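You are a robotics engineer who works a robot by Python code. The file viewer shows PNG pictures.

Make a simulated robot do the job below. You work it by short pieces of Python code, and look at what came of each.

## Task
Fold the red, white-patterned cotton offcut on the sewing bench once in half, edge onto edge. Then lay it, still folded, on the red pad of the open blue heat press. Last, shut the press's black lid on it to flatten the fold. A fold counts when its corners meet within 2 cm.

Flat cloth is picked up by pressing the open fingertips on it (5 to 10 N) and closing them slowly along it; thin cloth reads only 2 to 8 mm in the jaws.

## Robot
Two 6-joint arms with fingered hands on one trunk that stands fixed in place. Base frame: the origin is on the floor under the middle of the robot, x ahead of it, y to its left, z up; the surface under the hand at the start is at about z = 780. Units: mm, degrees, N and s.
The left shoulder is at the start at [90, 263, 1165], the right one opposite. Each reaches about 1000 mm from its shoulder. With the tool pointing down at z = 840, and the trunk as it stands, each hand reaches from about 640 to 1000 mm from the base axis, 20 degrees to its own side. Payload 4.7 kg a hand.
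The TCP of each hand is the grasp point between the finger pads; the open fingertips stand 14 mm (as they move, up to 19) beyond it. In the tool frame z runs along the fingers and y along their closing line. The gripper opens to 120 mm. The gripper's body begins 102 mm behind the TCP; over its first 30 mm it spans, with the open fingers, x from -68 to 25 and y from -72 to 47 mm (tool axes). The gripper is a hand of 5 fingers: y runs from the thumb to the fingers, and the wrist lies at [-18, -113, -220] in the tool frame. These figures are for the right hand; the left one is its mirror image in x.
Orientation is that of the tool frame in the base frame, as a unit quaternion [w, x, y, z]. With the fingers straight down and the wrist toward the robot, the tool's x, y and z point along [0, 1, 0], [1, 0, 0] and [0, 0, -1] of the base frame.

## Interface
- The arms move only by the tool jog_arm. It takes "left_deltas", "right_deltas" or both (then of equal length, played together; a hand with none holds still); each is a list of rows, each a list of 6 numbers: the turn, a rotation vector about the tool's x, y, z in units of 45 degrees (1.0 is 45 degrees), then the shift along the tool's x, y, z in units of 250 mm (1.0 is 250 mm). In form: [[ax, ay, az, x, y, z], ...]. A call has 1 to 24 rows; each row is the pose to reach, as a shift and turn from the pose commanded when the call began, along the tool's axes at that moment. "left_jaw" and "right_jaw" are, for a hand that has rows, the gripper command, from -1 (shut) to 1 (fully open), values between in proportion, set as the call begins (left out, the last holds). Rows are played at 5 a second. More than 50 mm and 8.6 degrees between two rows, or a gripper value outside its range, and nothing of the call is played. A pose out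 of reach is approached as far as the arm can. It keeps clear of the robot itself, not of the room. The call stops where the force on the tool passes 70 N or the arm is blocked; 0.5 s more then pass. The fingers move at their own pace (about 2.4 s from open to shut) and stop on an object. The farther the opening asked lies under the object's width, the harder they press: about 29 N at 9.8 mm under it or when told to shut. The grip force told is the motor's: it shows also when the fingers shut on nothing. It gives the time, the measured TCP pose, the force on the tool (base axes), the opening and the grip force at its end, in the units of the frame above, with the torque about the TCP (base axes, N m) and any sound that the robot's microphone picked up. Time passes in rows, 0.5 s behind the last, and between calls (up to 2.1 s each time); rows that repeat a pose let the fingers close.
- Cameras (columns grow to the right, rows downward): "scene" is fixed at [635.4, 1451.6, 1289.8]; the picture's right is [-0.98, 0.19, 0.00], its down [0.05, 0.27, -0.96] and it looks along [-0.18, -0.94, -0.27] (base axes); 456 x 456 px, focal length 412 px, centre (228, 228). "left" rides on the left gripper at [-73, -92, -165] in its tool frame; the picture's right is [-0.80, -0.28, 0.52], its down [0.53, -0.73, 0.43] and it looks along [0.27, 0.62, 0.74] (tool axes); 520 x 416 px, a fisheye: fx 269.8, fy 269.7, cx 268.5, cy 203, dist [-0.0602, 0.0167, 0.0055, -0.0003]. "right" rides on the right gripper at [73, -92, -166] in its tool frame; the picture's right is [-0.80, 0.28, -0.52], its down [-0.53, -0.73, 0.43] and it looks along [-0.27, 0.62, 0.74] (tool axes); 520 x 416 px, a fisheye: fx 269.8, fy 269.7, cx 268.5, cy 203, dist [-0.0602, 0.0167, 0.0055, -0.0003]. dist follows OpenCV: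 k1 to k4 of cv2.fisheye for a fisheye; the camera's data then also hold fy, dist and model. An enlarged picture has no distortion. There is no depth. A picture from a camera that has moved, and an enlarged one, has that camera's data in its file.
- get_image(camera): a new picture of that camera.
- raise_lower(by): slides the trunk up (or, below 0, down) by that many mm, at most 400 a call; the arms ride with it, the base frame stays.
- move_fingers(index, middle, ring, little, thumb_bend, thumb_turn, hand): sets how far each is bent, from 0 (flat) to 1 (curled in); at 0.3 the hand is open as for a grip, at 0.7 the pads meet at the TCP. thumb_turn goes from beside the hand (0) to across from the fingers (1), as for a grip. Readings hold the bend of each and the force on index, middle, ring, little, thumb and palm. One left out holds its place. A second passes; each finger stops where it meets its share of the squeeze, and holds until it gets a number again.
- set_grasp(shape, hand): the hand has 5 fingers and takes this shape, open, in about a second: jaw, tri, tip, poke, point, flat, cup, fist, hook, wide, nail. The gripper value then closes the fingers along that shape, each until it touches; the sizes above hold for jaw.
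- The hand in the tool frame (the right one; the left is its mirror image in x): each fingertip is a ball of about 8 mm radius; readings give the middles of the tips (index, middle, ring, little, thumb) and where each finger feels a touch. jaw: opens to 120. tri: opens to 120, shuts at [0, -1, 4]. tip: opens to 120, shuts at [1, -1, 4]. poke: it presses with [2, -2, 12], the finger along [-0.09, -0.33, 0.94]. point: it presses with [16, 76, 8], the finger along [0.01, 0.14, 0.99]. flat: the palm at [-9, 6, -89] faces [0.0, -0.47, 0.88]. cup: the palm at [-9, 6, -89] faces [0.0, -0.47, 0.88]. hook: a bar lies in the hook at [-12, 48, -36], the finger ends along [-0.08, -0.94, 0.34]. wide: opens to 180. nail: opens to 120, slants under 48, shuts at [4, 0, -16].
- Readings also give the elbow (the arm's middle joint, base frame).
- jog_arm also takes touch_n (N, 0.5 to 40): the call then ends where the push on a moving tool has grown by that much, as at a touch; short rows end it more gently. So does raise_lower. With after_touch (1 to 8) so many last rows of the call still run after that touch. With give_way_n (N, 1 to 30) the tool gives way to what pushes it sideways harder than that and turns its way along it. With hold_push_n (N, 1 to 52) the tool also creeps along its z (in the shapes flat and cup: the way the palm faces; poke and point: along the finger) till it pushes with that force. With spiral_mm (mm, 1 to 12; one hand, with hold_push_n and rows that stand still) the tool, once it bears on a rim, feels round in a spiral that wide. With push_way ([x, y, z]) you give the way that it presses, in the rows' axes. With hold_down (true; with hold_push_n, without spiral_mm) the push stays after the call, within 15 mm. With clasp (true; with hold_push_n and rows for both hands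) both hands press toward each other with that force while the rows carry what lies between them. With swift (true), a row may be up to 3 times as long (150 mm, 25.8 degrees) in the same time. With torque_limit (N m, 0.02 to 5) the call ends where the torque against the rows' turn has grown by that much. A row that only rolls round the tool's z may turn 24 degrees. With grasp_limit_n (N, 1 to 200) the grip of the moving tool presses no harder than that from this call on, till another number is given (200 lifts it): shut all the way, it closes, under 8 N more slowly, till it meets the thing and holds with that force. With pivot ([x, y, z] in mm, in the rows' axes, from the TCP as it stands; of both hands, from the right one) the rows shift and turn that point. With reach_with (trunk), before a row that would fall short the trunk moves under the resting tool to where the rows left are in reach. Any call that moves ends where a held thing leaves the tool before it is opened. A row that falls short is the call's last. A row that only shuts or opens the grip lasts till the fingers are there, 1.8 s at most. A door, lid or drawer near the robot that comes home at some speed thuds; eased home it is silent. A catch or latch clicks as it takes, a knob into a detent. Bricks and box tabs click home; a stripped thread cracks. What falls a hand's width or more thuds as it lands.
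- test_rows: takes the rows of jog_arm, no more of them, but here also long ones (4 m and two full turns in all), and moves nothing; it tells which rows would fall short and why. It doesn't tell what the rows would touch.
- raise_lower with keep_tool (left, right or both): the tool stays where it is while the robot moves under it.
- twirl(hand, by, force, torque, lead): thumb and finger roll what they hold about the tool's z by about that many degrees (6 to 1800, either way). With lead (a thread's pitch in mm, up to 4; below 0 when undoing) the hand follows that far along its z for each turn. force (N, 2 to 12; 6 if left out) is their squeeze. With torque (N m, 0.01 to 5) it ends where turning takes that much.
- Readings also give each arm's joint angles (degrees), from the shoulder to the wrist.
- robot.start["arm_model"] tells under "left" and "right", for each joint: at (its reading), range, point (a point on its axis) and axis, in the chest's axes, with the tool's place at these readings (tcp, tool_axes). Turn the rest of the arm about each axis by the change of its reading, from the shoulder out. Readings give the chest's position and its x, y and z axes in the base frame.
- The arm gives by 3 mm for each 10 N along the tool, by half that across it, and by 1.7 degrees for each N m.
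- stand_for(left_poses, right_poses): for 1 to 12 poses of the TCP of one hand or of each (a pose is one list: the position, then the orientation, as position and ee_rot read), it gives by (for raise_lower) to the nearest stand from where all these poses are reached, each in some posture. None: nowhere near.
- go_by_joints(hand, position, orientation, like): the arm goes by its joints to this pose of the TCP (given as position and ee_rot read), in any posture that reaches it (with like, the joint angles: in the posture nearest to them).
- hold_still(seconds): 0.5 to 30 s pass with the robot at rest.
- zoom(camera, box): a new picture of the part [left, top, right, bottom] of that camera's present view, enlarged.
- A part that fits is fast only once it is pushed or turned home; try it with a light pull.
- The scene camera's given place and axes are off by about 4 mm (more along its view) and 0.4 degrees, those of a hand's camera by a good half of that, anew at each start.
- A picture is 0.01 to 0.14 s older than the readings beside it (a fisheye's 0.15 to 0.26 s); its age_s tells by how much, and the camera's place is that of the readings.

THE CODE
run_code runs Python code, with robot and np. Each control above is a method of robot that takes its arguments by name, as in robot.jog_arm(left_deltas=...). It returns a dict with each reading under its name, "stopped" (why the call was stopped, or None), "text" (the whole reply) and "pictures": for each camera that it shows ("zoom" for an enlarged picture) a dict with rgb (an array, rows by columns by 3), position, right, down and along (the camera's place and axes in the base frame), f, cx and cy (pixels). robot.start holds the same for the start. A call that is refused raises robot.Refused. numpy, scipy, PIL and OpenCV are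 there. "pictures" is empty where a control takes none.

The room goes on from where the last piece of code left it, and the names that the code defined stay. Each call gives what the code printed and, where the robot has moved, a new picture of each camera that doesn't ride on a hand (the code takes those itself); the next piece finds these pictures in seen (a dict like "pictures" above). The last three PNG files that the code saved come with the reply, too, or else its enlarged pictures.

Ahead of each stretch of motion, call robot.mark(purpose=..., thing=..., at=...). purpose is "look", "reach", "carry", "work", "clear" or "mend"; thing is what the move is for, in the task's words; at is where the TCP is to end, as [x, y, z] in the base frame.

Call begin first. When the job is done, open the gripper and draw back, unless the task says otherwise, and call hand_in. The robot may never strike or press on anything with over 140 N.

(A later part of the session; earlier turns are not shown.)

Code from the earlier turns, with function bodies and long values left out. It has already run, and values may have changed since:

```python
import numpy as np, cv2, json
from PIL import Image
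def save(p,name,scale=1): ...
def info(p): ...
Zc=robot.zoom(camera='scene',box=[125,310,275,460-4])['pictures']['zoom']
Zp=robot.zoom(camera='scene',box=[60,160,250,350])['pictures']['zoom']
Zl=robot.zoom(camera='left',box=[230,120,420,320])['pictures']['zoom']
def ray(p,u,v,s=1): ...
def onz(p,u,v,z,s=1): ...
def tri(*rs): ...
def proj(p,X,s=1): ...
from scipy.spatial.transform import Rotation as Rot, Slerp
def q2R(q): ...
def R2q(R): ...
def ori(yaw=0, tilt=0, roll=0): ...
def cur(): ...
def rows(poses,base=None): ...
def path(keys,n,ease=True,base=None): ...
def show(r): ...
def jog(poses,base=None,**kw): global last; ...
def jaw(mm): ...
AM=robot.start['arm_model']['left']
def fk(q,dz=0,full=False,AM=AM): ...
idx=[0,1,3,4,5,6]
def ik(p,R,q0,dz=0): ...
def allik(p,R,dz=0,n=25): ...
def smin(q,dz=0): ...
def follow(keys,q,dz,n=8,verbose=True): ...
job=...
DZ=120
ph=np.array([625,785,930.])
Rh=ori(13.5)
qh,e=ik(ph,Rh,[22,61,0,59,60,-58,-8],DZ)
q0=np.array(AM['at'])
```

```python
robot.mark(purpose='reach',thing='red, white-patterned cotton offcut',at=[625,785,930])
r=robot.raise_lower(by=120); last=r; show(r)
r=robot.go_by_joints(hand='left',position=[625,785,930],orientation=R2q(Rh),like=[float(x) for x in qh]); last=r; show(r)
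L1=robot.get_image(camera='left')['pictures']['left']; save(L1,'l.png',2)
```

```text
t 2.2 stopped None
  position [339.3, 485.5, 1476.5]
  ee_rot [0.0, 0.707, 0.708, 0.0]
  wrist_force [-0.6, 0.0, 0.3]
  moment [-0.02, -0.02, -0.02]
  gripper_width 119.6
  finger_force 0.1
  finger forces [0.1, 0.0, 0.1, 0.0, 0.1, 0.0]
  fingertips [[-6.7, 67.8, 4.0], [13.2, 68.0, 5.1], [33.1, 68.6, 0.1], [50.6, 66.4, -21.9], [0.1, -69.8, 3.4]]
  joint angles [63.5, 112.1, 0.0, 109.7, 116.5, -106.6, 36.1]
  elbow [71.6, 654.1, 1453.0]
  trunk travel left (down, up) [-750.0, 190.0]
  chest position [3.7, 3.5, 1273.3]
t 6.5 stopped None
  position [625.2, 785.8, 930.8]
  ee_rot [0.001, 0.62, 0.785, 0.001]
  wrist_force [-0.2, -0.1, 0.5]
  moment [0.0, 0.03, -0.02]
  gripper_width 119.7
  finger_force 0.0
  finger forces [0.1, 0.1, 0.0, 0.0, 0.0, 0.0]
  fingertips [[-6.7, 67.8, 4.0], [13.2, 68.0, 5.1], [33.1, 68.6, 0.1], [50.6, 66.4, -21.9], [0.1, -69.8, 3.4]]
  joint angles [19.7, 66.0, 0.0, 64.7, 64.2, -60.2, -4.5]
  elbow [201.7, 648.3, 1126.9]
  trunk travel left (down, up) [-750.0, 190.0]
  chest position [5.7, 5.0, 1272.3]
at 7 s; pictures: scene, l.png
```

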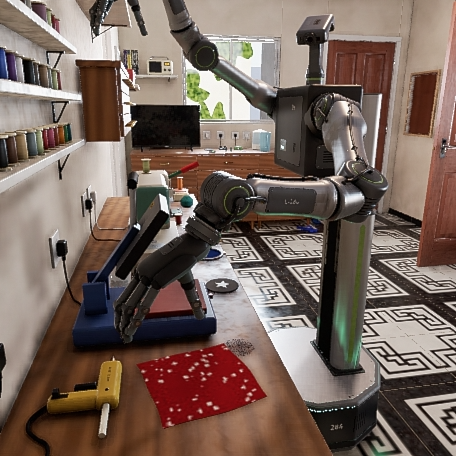

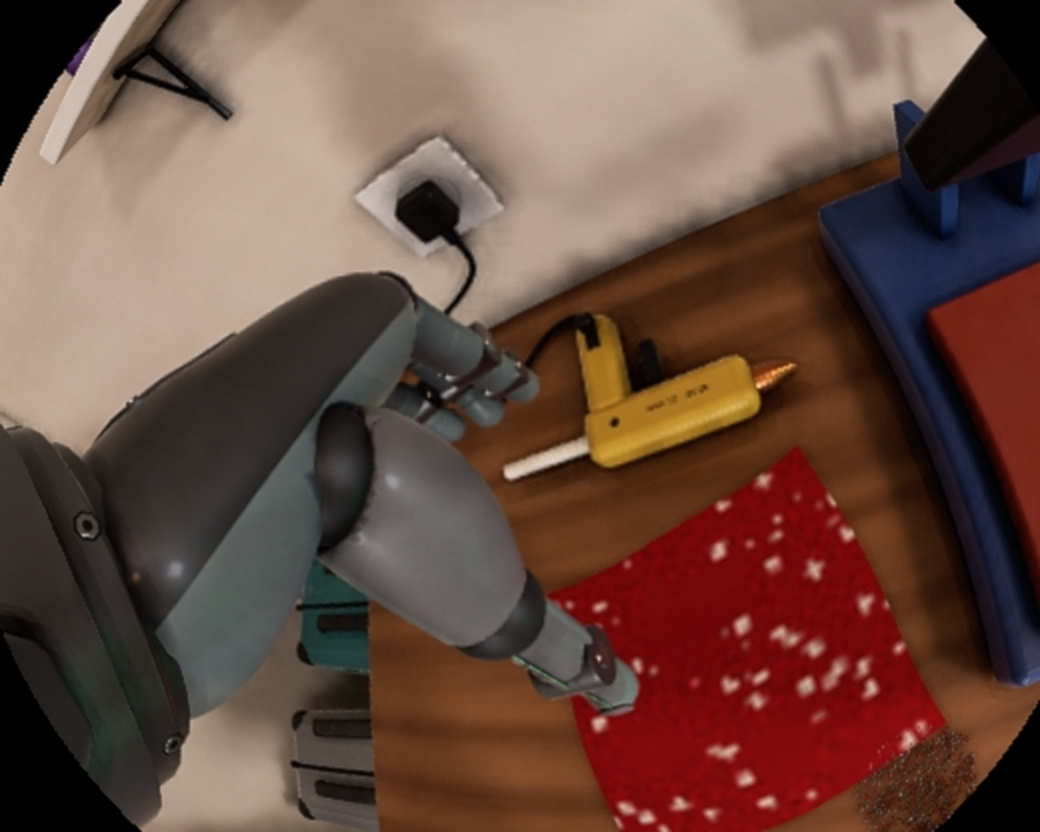

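```python
def projN(p,X):
    d=X-np.array(p['position'])
    x,y,z=d@np.array(p['right']),d@np.array(p['down']),d@np.array(p['along'])
    if p.get('model')=='fisheye':
        r=np.hypot(x,y)+1e-9;th=np.arctan2(r,z);k=p['dist']
        td=th*(1+k[0]*th**2+k[1]*th**4+k[2]*th**6+k[3]*th**8); a,b=td*x/r,td*y/r
    else: a,b=x/z,y/z
    return p['cx']+p['f']*a,p['cy']+p.get('fy',p['f'])*b
def ortho(p,z,xr=(410,730),yr=(600,920),s=2.5,grid=20,marks=()):
    # up = +x, right = -y
    xs=xr[1]-(np.arange(int((xr[1]-xr[0])*s))+.5)/s; ys=yr[1]-(np.arange(int((yr[1]-yr[0])*s))+.5)/s
    Y,X=np.meshgrid(ys,xs); u,v=projN(p,np.stack([X,Y,np.full_like(X,z)],-1))
    im=cv2.remap(np.ascontiguousarray(p['rgb']).astype(np.uint8),(u-.5).astype(np.float32),(v-.5).astype(np.float32),cv2.INTER_CUBIC)
    ov=im.copy()
    if grid:
        for x in range(int(np.ceil(xr[0]/grid)*grid),xr[1],grid):
            r=int((xr[1]-x)*s); cv2.line(ov,(0,r),(im.shape[1],r),(255,255,255),1); cv2.putText(im,str(x),(2,r-2),0,.38,(255,255,0),1); cv2.putText(ov,str(x),(2,r-2),0,.38,(255,255,0),1)
        for y in range(int(np.ceil(yr[0]/grid)*grid),yr[1],grid):
            c=int((yr[1]-y)*s); cv2.line(ov,(c,0),(c,im.shape[0]),(255,255,255),1); cv2.putText(im,str(y),(c+2,11),0,.38,(255,255,0),1); cv2.putText(ov,str(y),(c+2,11),0,.38,(255,255,0),1)
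        im=cv2.addWeighted(im,.78,ov,.22,0)
    for m in marks: cv2.circle(im,(int((yr[1]-m[1])*s),int((xr[1]-m[0])*s)),4,(0,255,255),1)
    return im
def sv(im,n): Image.fromarray(im).save(n)
Zl1=robot.zoom(camera='left',box=[260,200,476,416])['pictures']['zoom']; save(Zl1,'z.png',2)
sv(np.hstack([ortho(L1,782.5),ortho(Zc,782.5)]),'o.png')
print(tri(ray(L1,798,446,2),ray(Zc,69,354,2),ray(Zl,270,602,2)))
print(tri(ray(L1,947,724,2),ray(Zc,602,226,2),ray(Zl,419,806,2)))
print('pad FL',tri(ray(L1,927,312,2),ray(Zp,329,741,2),ray(Zl,332,490,2)))
```

```text
(array([679. , 685.5, 782.8]), [2.1, 2.0, 0.7])
(array([487.8, 638.2, 782. ]), [1.3, 0.6, 1.3])
pad FL (array([694.9, 587.8, 846.6]), [3.4, 2.5, 1.7])
at 7 s; pictures: z.png, o.png
```

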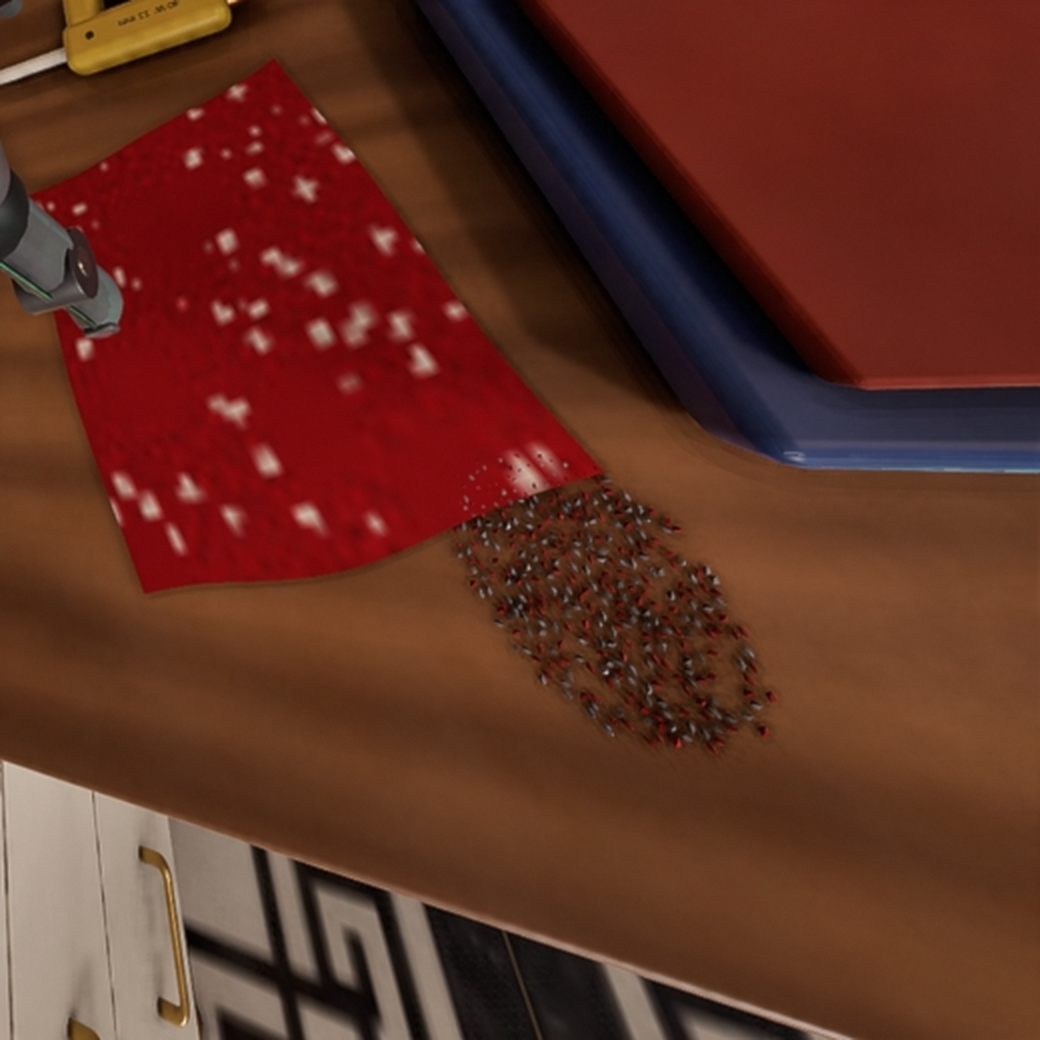

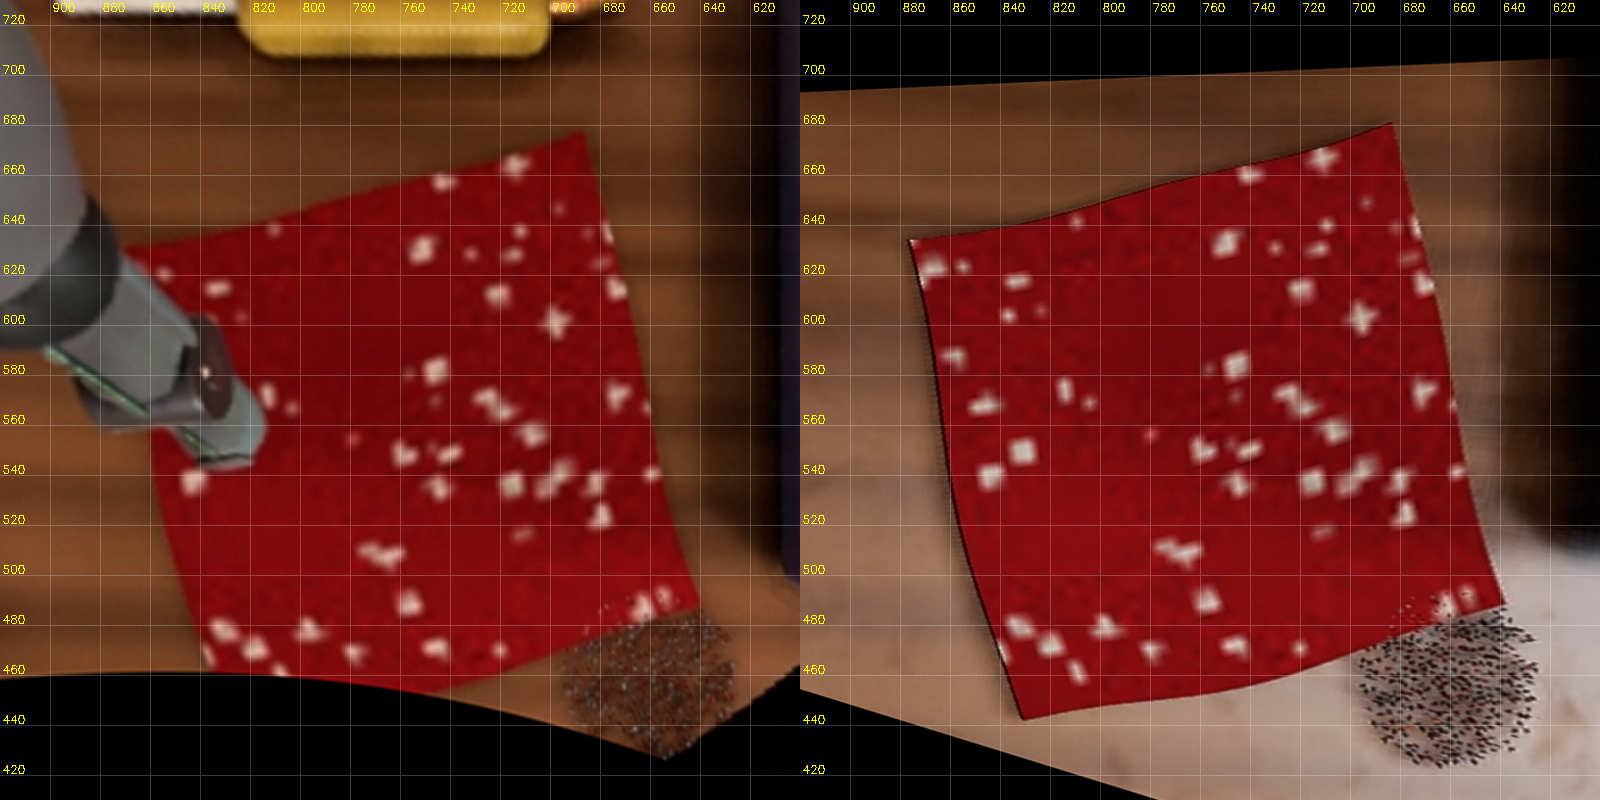

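```python
U=np.array([np.cos(np.radians(13.5)),np.sin(np.radians(13.5)),0]); V=np.array([-U[1],U[0],0]); EZ=np.array([0,0,1.])
pg=np.array([653.5,780,0])-31*U-2*V
robot.mark(purpose='reach',thing='far edge of the cotton offcut',at=[float(pg[0]),float(pg[1]),800])
r=jog(path([(pg+EZ*816,ori(13.5))],8),left_jaw=jaw(37))
L2=robot.get_image(camera='left')['pictures']['left']; save(L2,'l.png',2)
def tips(r=None):
    r=r or last; p=np.array(r['left_position']);R=q2R(r['left_ee_rot']); return (p+R.apply(np.array(r['left_fingertips']))).round(1)
print(tips())
sv(ortho(L2,782.5,marks=tips()),'o.png')
```

```text
t 8.6 stopped None
  position [623.1, 770.1, 815.1]
  ee_rot [0.001, 0.62, 0.784, -0.001]
  wrist_force [0.3, -0.7, 0.6]
  moment [0.03, 0.0, 0.0]
  gripper_width 37.1
  finger_force 0.1
  finger forces [0.0, 0.0, 0.0, 0.1, 0.0, 0.0]
  fingertips [[-6.9, 26.0, 3.9], [12.7, 26.0, 3.8], [33.0, 26.2, -0.4], [51.2, 29.9, -15.2], [1.0, -27.0, 2.8]]
  joint angles [18.1, 56.8, 0.0, 57.8, 59.8, -51.9, -9.9]
  elbow [208.8, 616.0, 1064.3]
  left joints allow a turn about the tool's z of [30.0, -110.0]
  trunk travel left (down, up) [-750.0, 190.0]
  chest position [5.8, 4.9, 1272.3]
[[650.  769.4 811.2]
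 [645.5 788.4 811.3]
 [641.  808.3 815.4]
 [640.4 826.9 830.1]
 [596.6 764.8 812.3]]
at 9 s; pictures: scene, l.png, o.png
```

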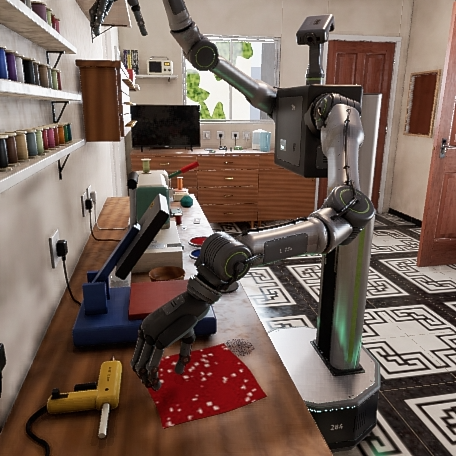

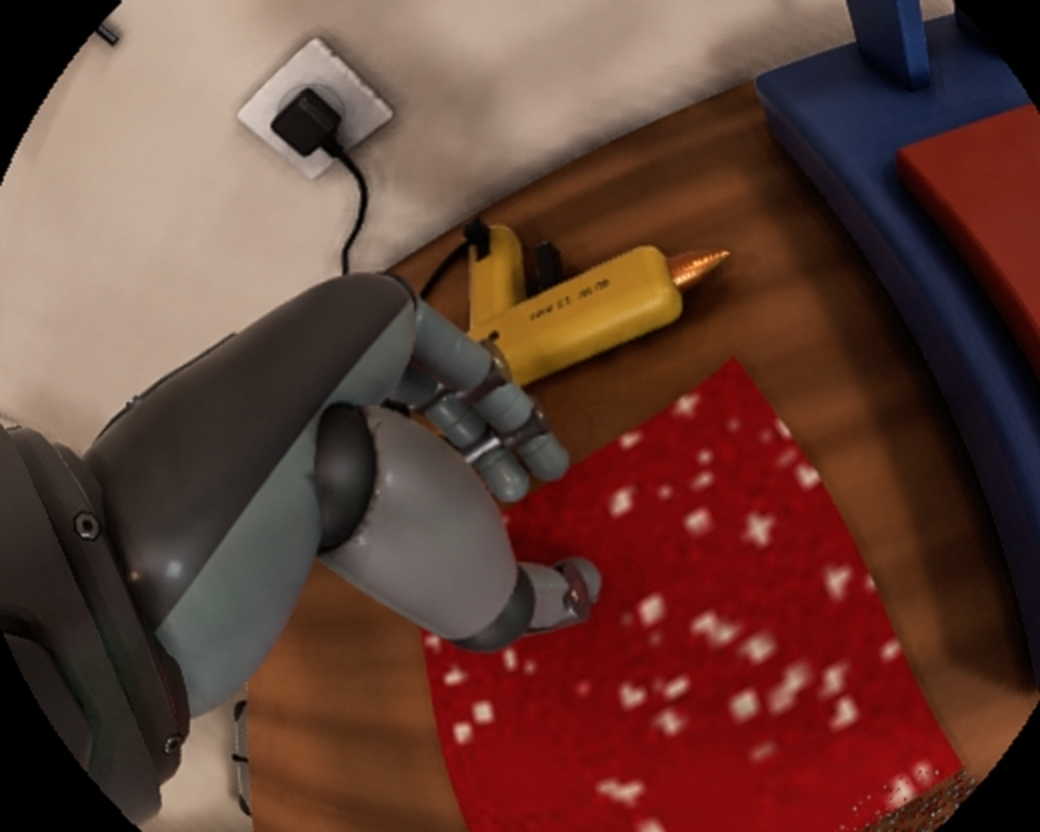

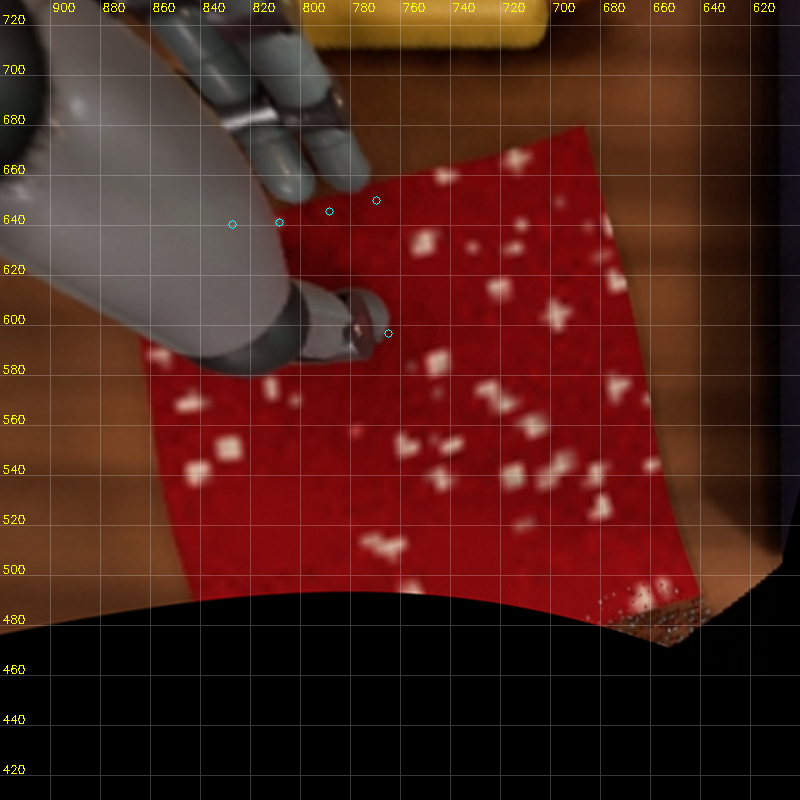

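```python
R1=ori(13.5)
robot.mark(purpose='reach',thing='far edge of the cotton offcut',at=[float(pg[0]),float(pg[1]),794])
r=jog([(pg+1.0*U+EZ*z,R1) for z in [810,805,801,798,796,794,792,790,788]],touch_n=4)
print(tips())
if r['stopped']:
    robot.mark(purpose='work',thing='pinch up the edge of the cotton offcut',at=r['left_position'])
    r=robot.jog_arm(left_deltas=[[0]*6]*3,hold_push_n=7); last=r; show(r)
    r=robot.jog_arm(left_deltas=[[0]*6]*8,hold_push_n=7,left_jaw=-1); last=r; show(r); print(r['text'][:400])
    print(tips())
L3=robot.get_image(camera='left')['pictures']['left']; save(L3,'l.png',2)
Z=robot.zoom(camera='scene',box=[125,300,281,456])['pictures']['zoom']; save(Z,'z.png',2)
```

```text
t 10.9 stopped stopped in row 9 (left hand): the force on the tool changed by as much as was asked; the commanded pose now lies on the row's line, as far along as the tool got
  position [625.2, 771.6, 796.0]
  ee_rot [-0.002, 0.617, 0.787, -0.004]
  wrist_force [-0.2, 0.0, 1.6]
  moment [0.02, -0.07, -0.01]
  gripper_width 36.7
  finger_force 0.0
  finger forces [0.0, 0.0, 0.1, 0.0, 0.0, 0.1]
  fingertips [[-7.1, 27.2, 5.6], [12.3, 27.1, 4.5], [33.0, 26.2, -0.4], [51.2, 29.9, -15.2], [0.2, -28.6, 3.8]]
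  joint angles [19.3, 55.1, 0.0, 54.4, 58.9, -50.7, -11.8]
  elbow [218.9, 608.0, 1057.3]
  left joints allow a turn about the tool's z of [30.0, -100.0]
  trunk travel left (down, up) [-750.0, 190.0]
  chest position [5.7, 4.7, 1272.3]
  stopped in row 9 (left hand) the force on the tool changed by as much as was asked; the commanded pose now lies on the row's line, as far along as the tool got
[[653.3 771.2 790.2]
 [648.5 790.  791.2]
 [642.8 809.9 796.1]
 [642.1 828.5 810.8]
 [597.3 765.  792.5]]
t 11.9 stopped None
  position [625.6, 771.1, 795.3]
  ee_rot [0.0, 0.617, 0.787, 0.001]
  wrist_force [0.0, -1.2, 6.6]
  moment [-0.01, -0.15, -0.05]
  gripper_width 35.9
  finger_force 0.1
  finger forces [0.1, 0.0, 0.1, 0.0, 0.1, 0.0]
  fingertips [[-6.2, 27.0, 5.2], [12.3, 27.1, 4.5], [33.0, 26.2, -0.4], [51.2, 29.9, -15.2], [0.2, -28.6, 3.8]]
  joint angles [19.2, 55.0, 0.0, 54.1, 59.3, -49.9, -12.3]
  elbow [217.2, 609.3, 1058.7]
  left joints allow a turn about the tool's z of [30.0, -100.0]
  trunk travel left (down, up) [-750.0, 190.0]
  chest position [4.5, 2.6, 1273.0]
t 14.2 stopped None
  position [625.5, 771.0, 794.3]
  ee_rot [0.0, 0.616, 0.787, 0.0]
  wrist_force [0.0, 0.4, 4.7]
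  moment [-0.04, -0.01, 0.0]
  gripper_width 2.2
  finger_force 29.6
  finger forces [0.1, 0.0, 0.0, 0.0, 0.1, 0.0]
  fingertips [[-7.0, 8.8, 3.0], [11.7, 0.2, 2.7], [33.3, 2.9, 1.0], [50.8, 6.2, -14.1], [-0.8, -0.8, -0.9]]
  joint angles [19.2, 54.9, 0.0, 54.1, 59.2, -50.1, -12.2]
  elbow [217.2, 609.3, 1058.7]
  left joints allow a turn about the tool's z of [30.0, -100.0]
  trunk travel left (down, up) [-750.0, 190.0]
  chest position [4.8, 4.0, 1272.0]
time: 14.2
left_position: [625.5, 771.0, 794.3]
left_ee_rot: [0.0, 0.616, 0.787, 0.0]
left_wrist_force: [0.0, 0.4, 4.7]
left_mean force: [0.62, 0.11, 6.74]
left_moment: [-0.04, -0.01, 0.0]
left_gripper_width: 2.2
left_finger_force: 29.6
left_shape: jaw
left_bend: [0.71, 0.72, 0.71, 0.71, 0.7, 1.0]
left_finger forces: [0.1, 0.0, 0.0, 0.0, 0.1, 0.0]
left_fingertips: [[-7.0, 8.8, 3.0], [11.7, 0.2, 2.
[[635.7 766.3 791.3]
 [622.9 782.4 791.6]
 [620.3 804.  793.3]
 [619.3 821.8 808.4]
 [624.9 770.  795.2]]
at 15 s; pictures: scene, l.png, z.png
```

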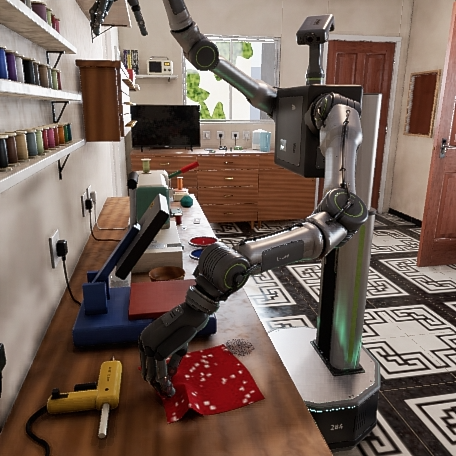

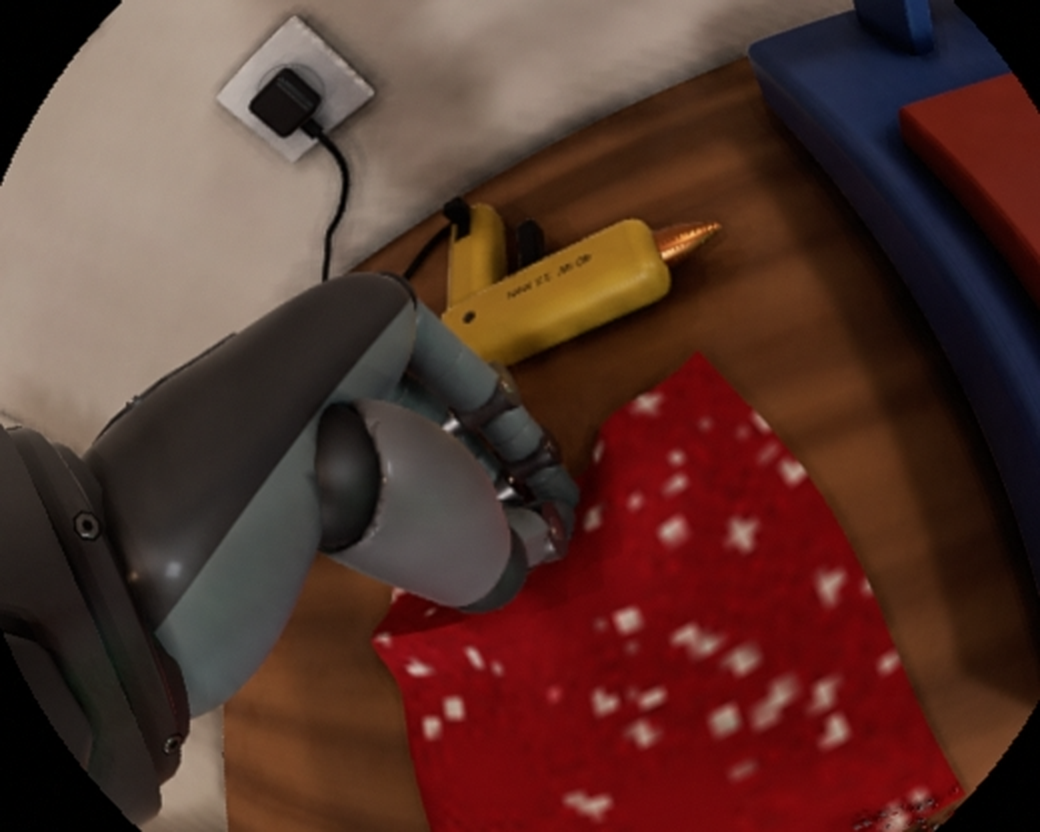

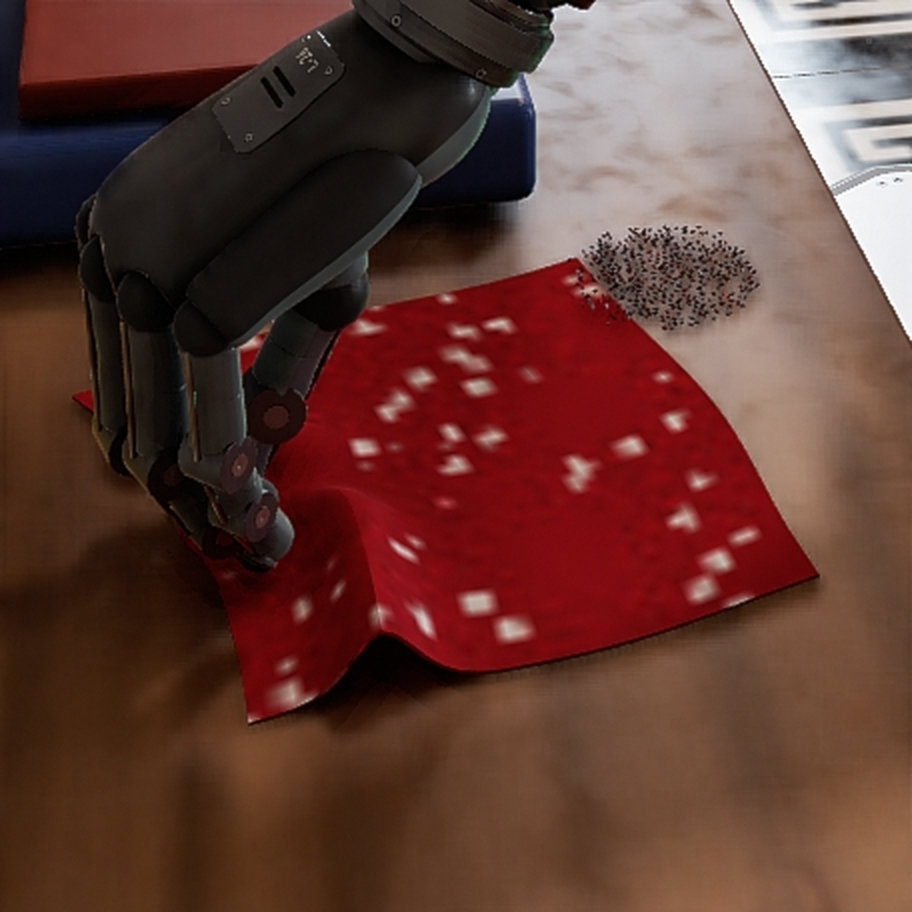

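```python
Za=robot.zoom(camera='left',box=[220,200,340,320])['pictures']['zoom']; save(Za,'a.png',2)
Zb=robot.zoom(camera='scene',box=[135,355,205,425])['pictures']['zoom']; 
im=np.clip((Zb['rgb']/255.)**0.6*255,0,255).astype(np.uint8); Image.fromarray(im).resize((912,912),Image.LANCZOS).save('b.png')
sv(np.hstack([ortho(L3,782.5,marks=tips()),ortho(Z,782.5,marks=tips())]),'o.png')
```

```text
at 15 s; pictures: a.png, b.png, o.png
```

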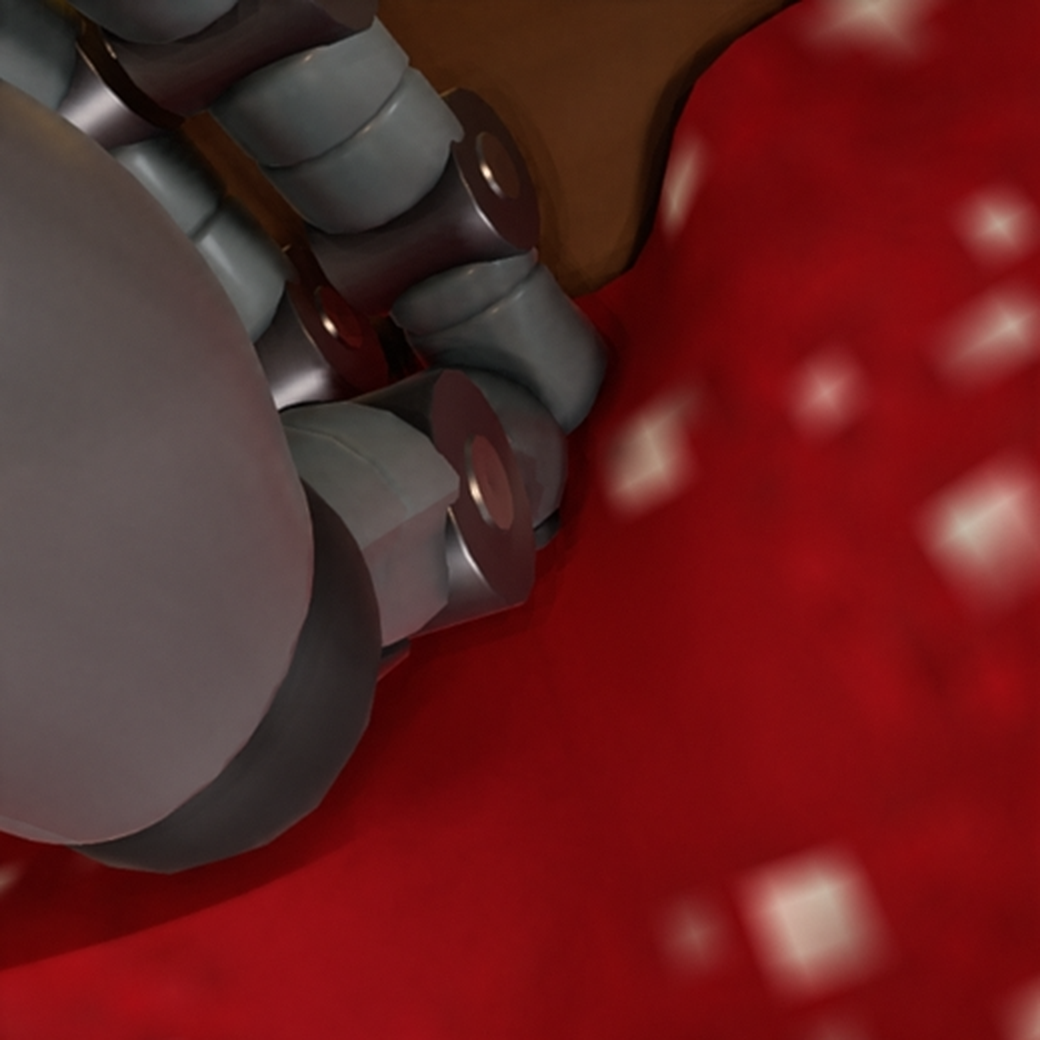

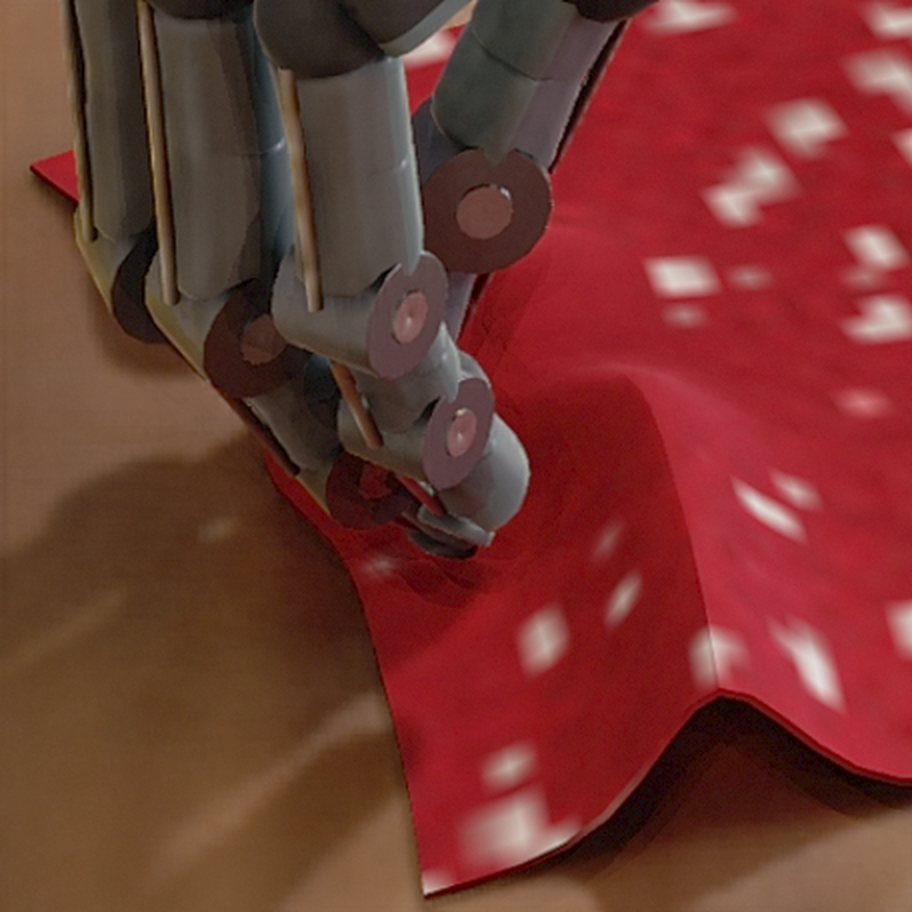

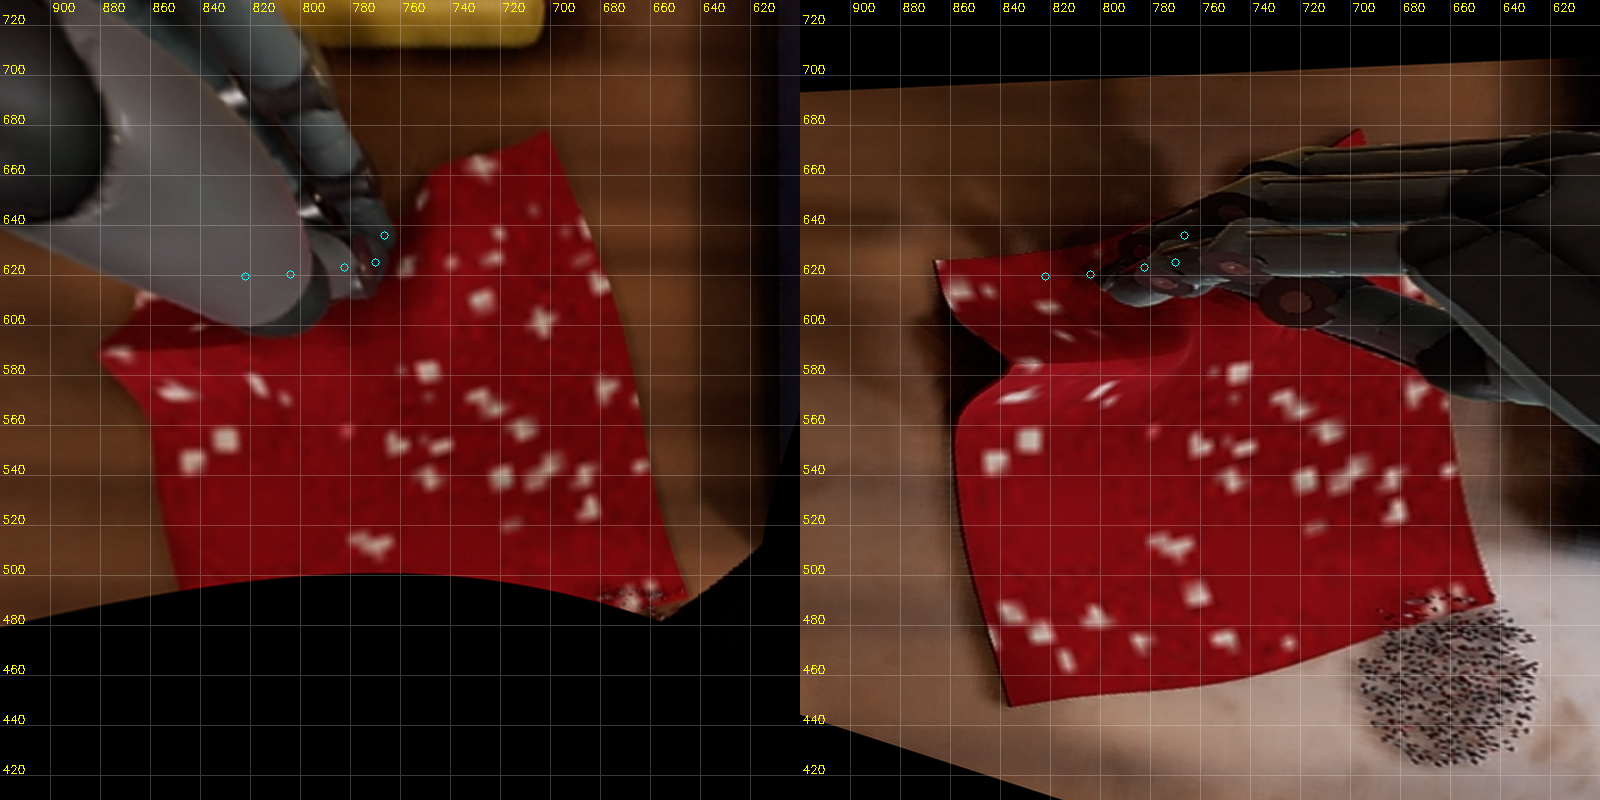

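```python
p0=np.array([625.5,771.0,794.3])
robot.mark(purpose='work',thing='fold the cotton offcut in half',at=(p0-50*U+72*EZ).round().tolist())
r=jog(path([(p0-4*U+22*EZ,R1),(p0-22*U+55*EZ,R1),(p0-50*U+72*EZ,R1)],9))
def look(box=[125,290,291,456],z=782.5):
    global Lx,Zx
    Lx=robot.get_image(camera='left')['pictures']['left']; save(Lx,'l.png',2)
    Zx=robot.zoom(camera='scene',box=box)['pictures']['zoom']
    im=np.clip((Zx['rgb']/255.)**0.75*255,0,255).astype(np.uint8); Image.fromarray(im).resize((912,912),Image.LANCZOS).save('z.png')
look()
```

```text
t 16.2 stopped stopped in row 3 (left hand): the held thing left the tool; the commanded pose is now the measured one
  position [624.3, 770.3, 796.6]
  ee_rot [-0.002, 0.616, 0.787, -0.002]
  wrist_force [-0.4, 0.0, -0.1]
  moment [-0.01, -0.02, -0.04]
  gripper_width 0.0
  finger_force 29.4
  finger forces [0.1, 0.0, 0.1, 0.0, 0.1, 0.0]
  fingertips [[-5.7, 9.9, 5.3], [11.1, -2.7, 3.2], [33.5, 0.9, 0.7], [51.3, 2.2, -14.5], [-2.0, 0.4, 0.0]]
  joint angles [18.9, 55.2, 0.0, 55.0, 59.0, -50.6, -11.4]
  elbow [217.6, 608.7, 1057.6]
  left joints allow a turn about the tool's z of [30.0, -100.0]
  trunk travel left (down, up) [-750.0, 190.0]
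  chest position [5.3, 4.5, 1272.0]
  stopped in row 3 (left hand) the held thing left the tool; the commanded pose is now the measured one
at 17 s; pictures: scene, l.png, z.png
```

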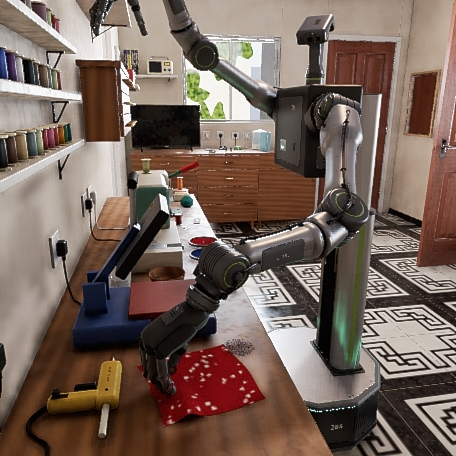

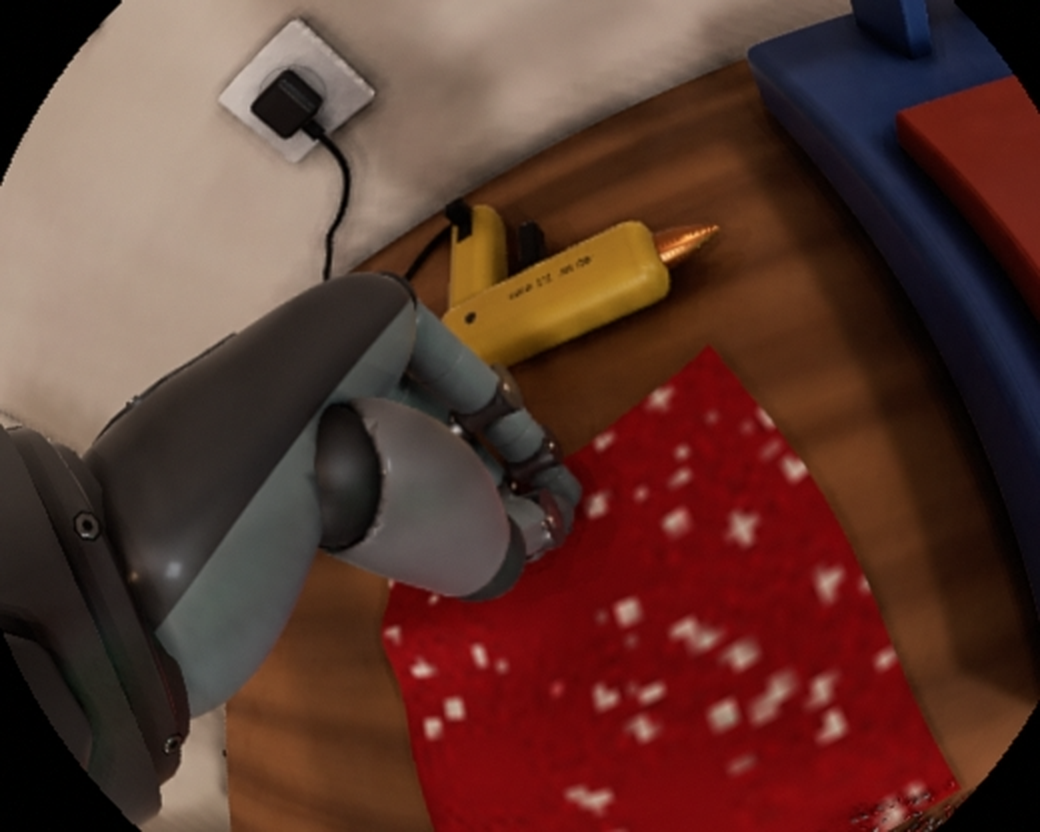

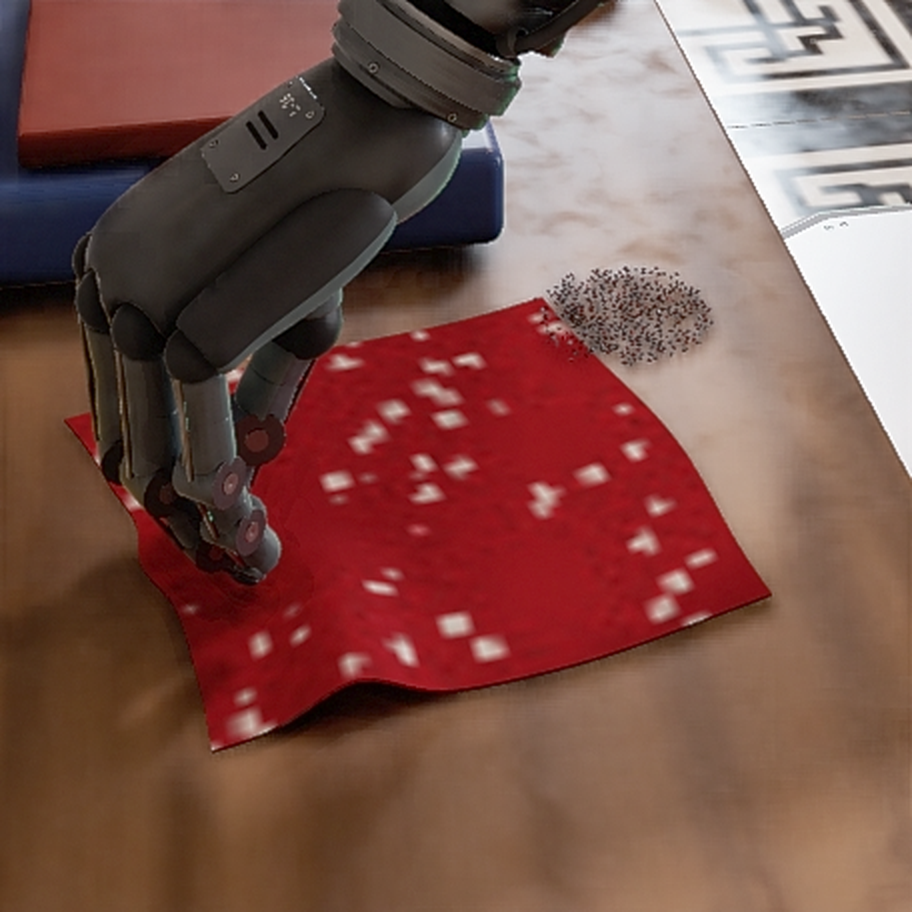

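```python
sv(np.hstack([ortho(Lx,782.5,marks=tips()),ortho(Zx,782.5,marks=tips())]),'o.png')
```

```text
at 17 s; pictures: o.png
```

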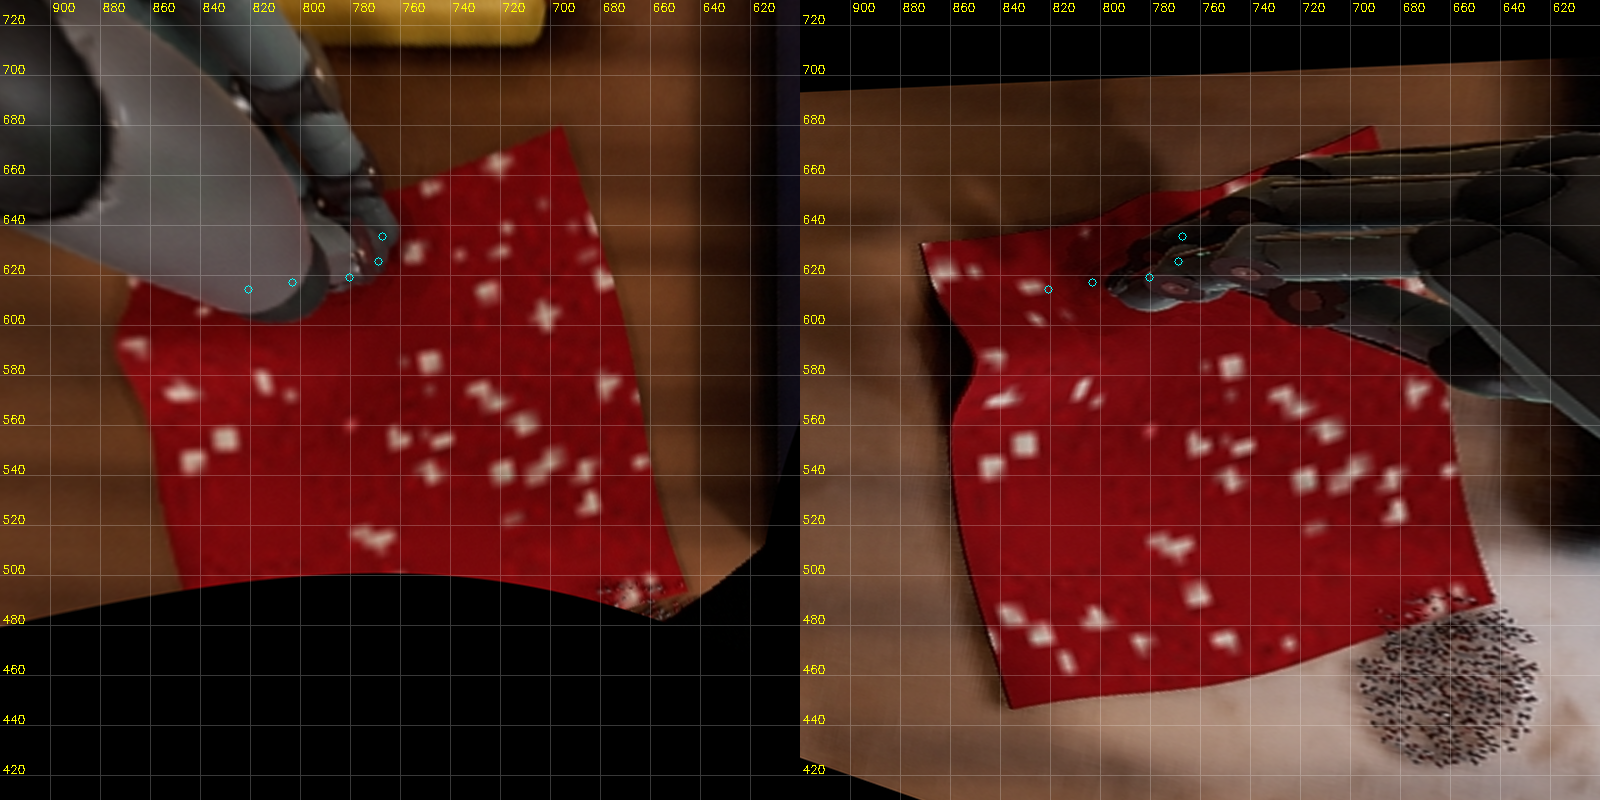

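```python
C=np.array([558,763,0.]); pg=C+0.5*U-1.5*V
R2=ori(13.5,0.8)
robot.mark(purpose='mend',thing='new pinch across the middle of the cotton offcut',at=[float(pg[0]),float(pg[1]),795])
p0=cur()[0]
r=jog(path([(p0-4*U+16*EZ,R1),(p0-35*U+24*EZ,R2),(pg+EZ*806,R2)],10),left_jaw=jaw(107))
print(tips())
r=jog([(pg+EZ*z,R2) for z in [802,799,797,795,793.5,792,790.5,789,788]],touch_n=4)
print(tips())
if r['stopped']:
    r=robot.jog_arm(left_deltas=[[0]*6]*3,hold_push_n=7); last=r; show(r); print(tips())
look()
sv(np.hstack([ortho(Lx,782.5,marks=tips()),ortho(Zx,782.5,marks=tips())]),'o.png')
```

```text
t 19.0 stopped None
  position [557.9, 761.6, 804.5]
  ee_rot [0.004, 0.619, 0.785, 0.007]
  wrist_force [0.3, 0.1, -0.4]
  moment [-0.03, 0.0, -0.01]
  gripper_width 106.8
  finger_force 0.1
  finger forces [0.0, 0.0, 0.1, 0.1, 0.1, 0.1]
  fingertips [[-6.2, 61.8, 4.8], [13.1, 62.1, 3.7], [32.5, 62.8, -0.6], [51.6, 58.6, -18.3], [-0.6, -63.9, 2.8]]
  joint angles [5.0, 60.8, 0.0, 71.2, 61.9, -47.4, -2.1]
  elbow [129.1, 638.1, 1068.0]
  left joints allow a turn about the tool's z of [50.0, -140.0]
  trunk travel left (down, up) [-750.0, 190.0]
  chest position [4.3, 4.6, 1272.2]
[[619.5 770.  800.7]
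 [615.3 788.8 801.8]
 [611.4 807.8 806.2]
 [602.6 825.3 823.9]
 [496.  746.1 800.7]]
t 21.1 stopped stopped in row 8 (left hand): the force on the tool changed by as much as was asked; the commanded pose now lies on the row's line, as far along as the tool got
  position [560.6, 762.1, 796.1]
  ee_rot [0.003, 0.62, 0.785, 0.005]
  wrist_force [-0.6, -0.6, 2.5]
  moment [-0.01, 0.15, 0.01]
  gripper_width 107.5
  finger_force 0.1
  finger forces [0.0, 0.0, 0.0, 0.0, 0.0, 0.0]
  fingertips [[-6.2, 61.8, 4.8], [13.1, 62.1, 3.7], [32.5, 62.8, -0.6], [51.6, 58.6, -18.3], [0.2, -64.5, 3.5]]
  joint angles [5.8, 59.6, 0.0, 69.5, 61.5, -47.2, -3.5]
  elbow [135.9, 634.5, 1063.4]
  left joints allow a turn about the tool's z of [50.0, -140.0]
  trunk travel left (down, up) [-750.0, 190.0]
  chest position [4.1, 4.2, 1272.2]
  stopped in row 8 (left hand) the force on the tool changed by as much as was asked; the commanded pose now lies on the row's line, as far along as the tool got
[[622.2 770.4 792. ]
 [618.  789.2 793.1]
 [614.2 808.3 797.5]
 [605.4 825.8 815.2]
 [497.9 747.4 791.9]]
t 22.3 stopped None
  position [560.8, 761.9, 796.1]
  ee_rot [0.002, 0.62, 0.784, 0.006]
  wrist_force [-0.1, 0.8, 7.6]
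  moment [0.01, 0.15, 0.06]
  gripper_width 107.9
  finger_force 0.0
  finger forces [0.1, 0.1, 0.0, 0.0, 0.0, 0.0]
  fingertips [[-6.2, 61.8, 4.8], [12.9, 62.3, 4.5], [32.5, 62.8, -0.6], [51.6, 58.6, -18.3], [0.9, -63.0, 4.4]]
  joint angles [5.9, 59.5, 0.0, 69.2, 61.4, -47.2, -3.7]
  elbow [138.1, 632.5, 1063.0]
  left joints allow a turn about the tool's z of [50.0, -140.0]
  trunk travel left (down, up) [-750.0, 190.0]
  chest position [4.0, 2.0, 1272.9]
[[622.4 770.1 792. ]
 [618.5 788.8 792.4]
 [614.4 808.  797.6]
 [605.7 825.5 815.3]
 [499.3 748.3 791. ]]
at 22 s; pictures: scene, l.png, z.png, o.png
```

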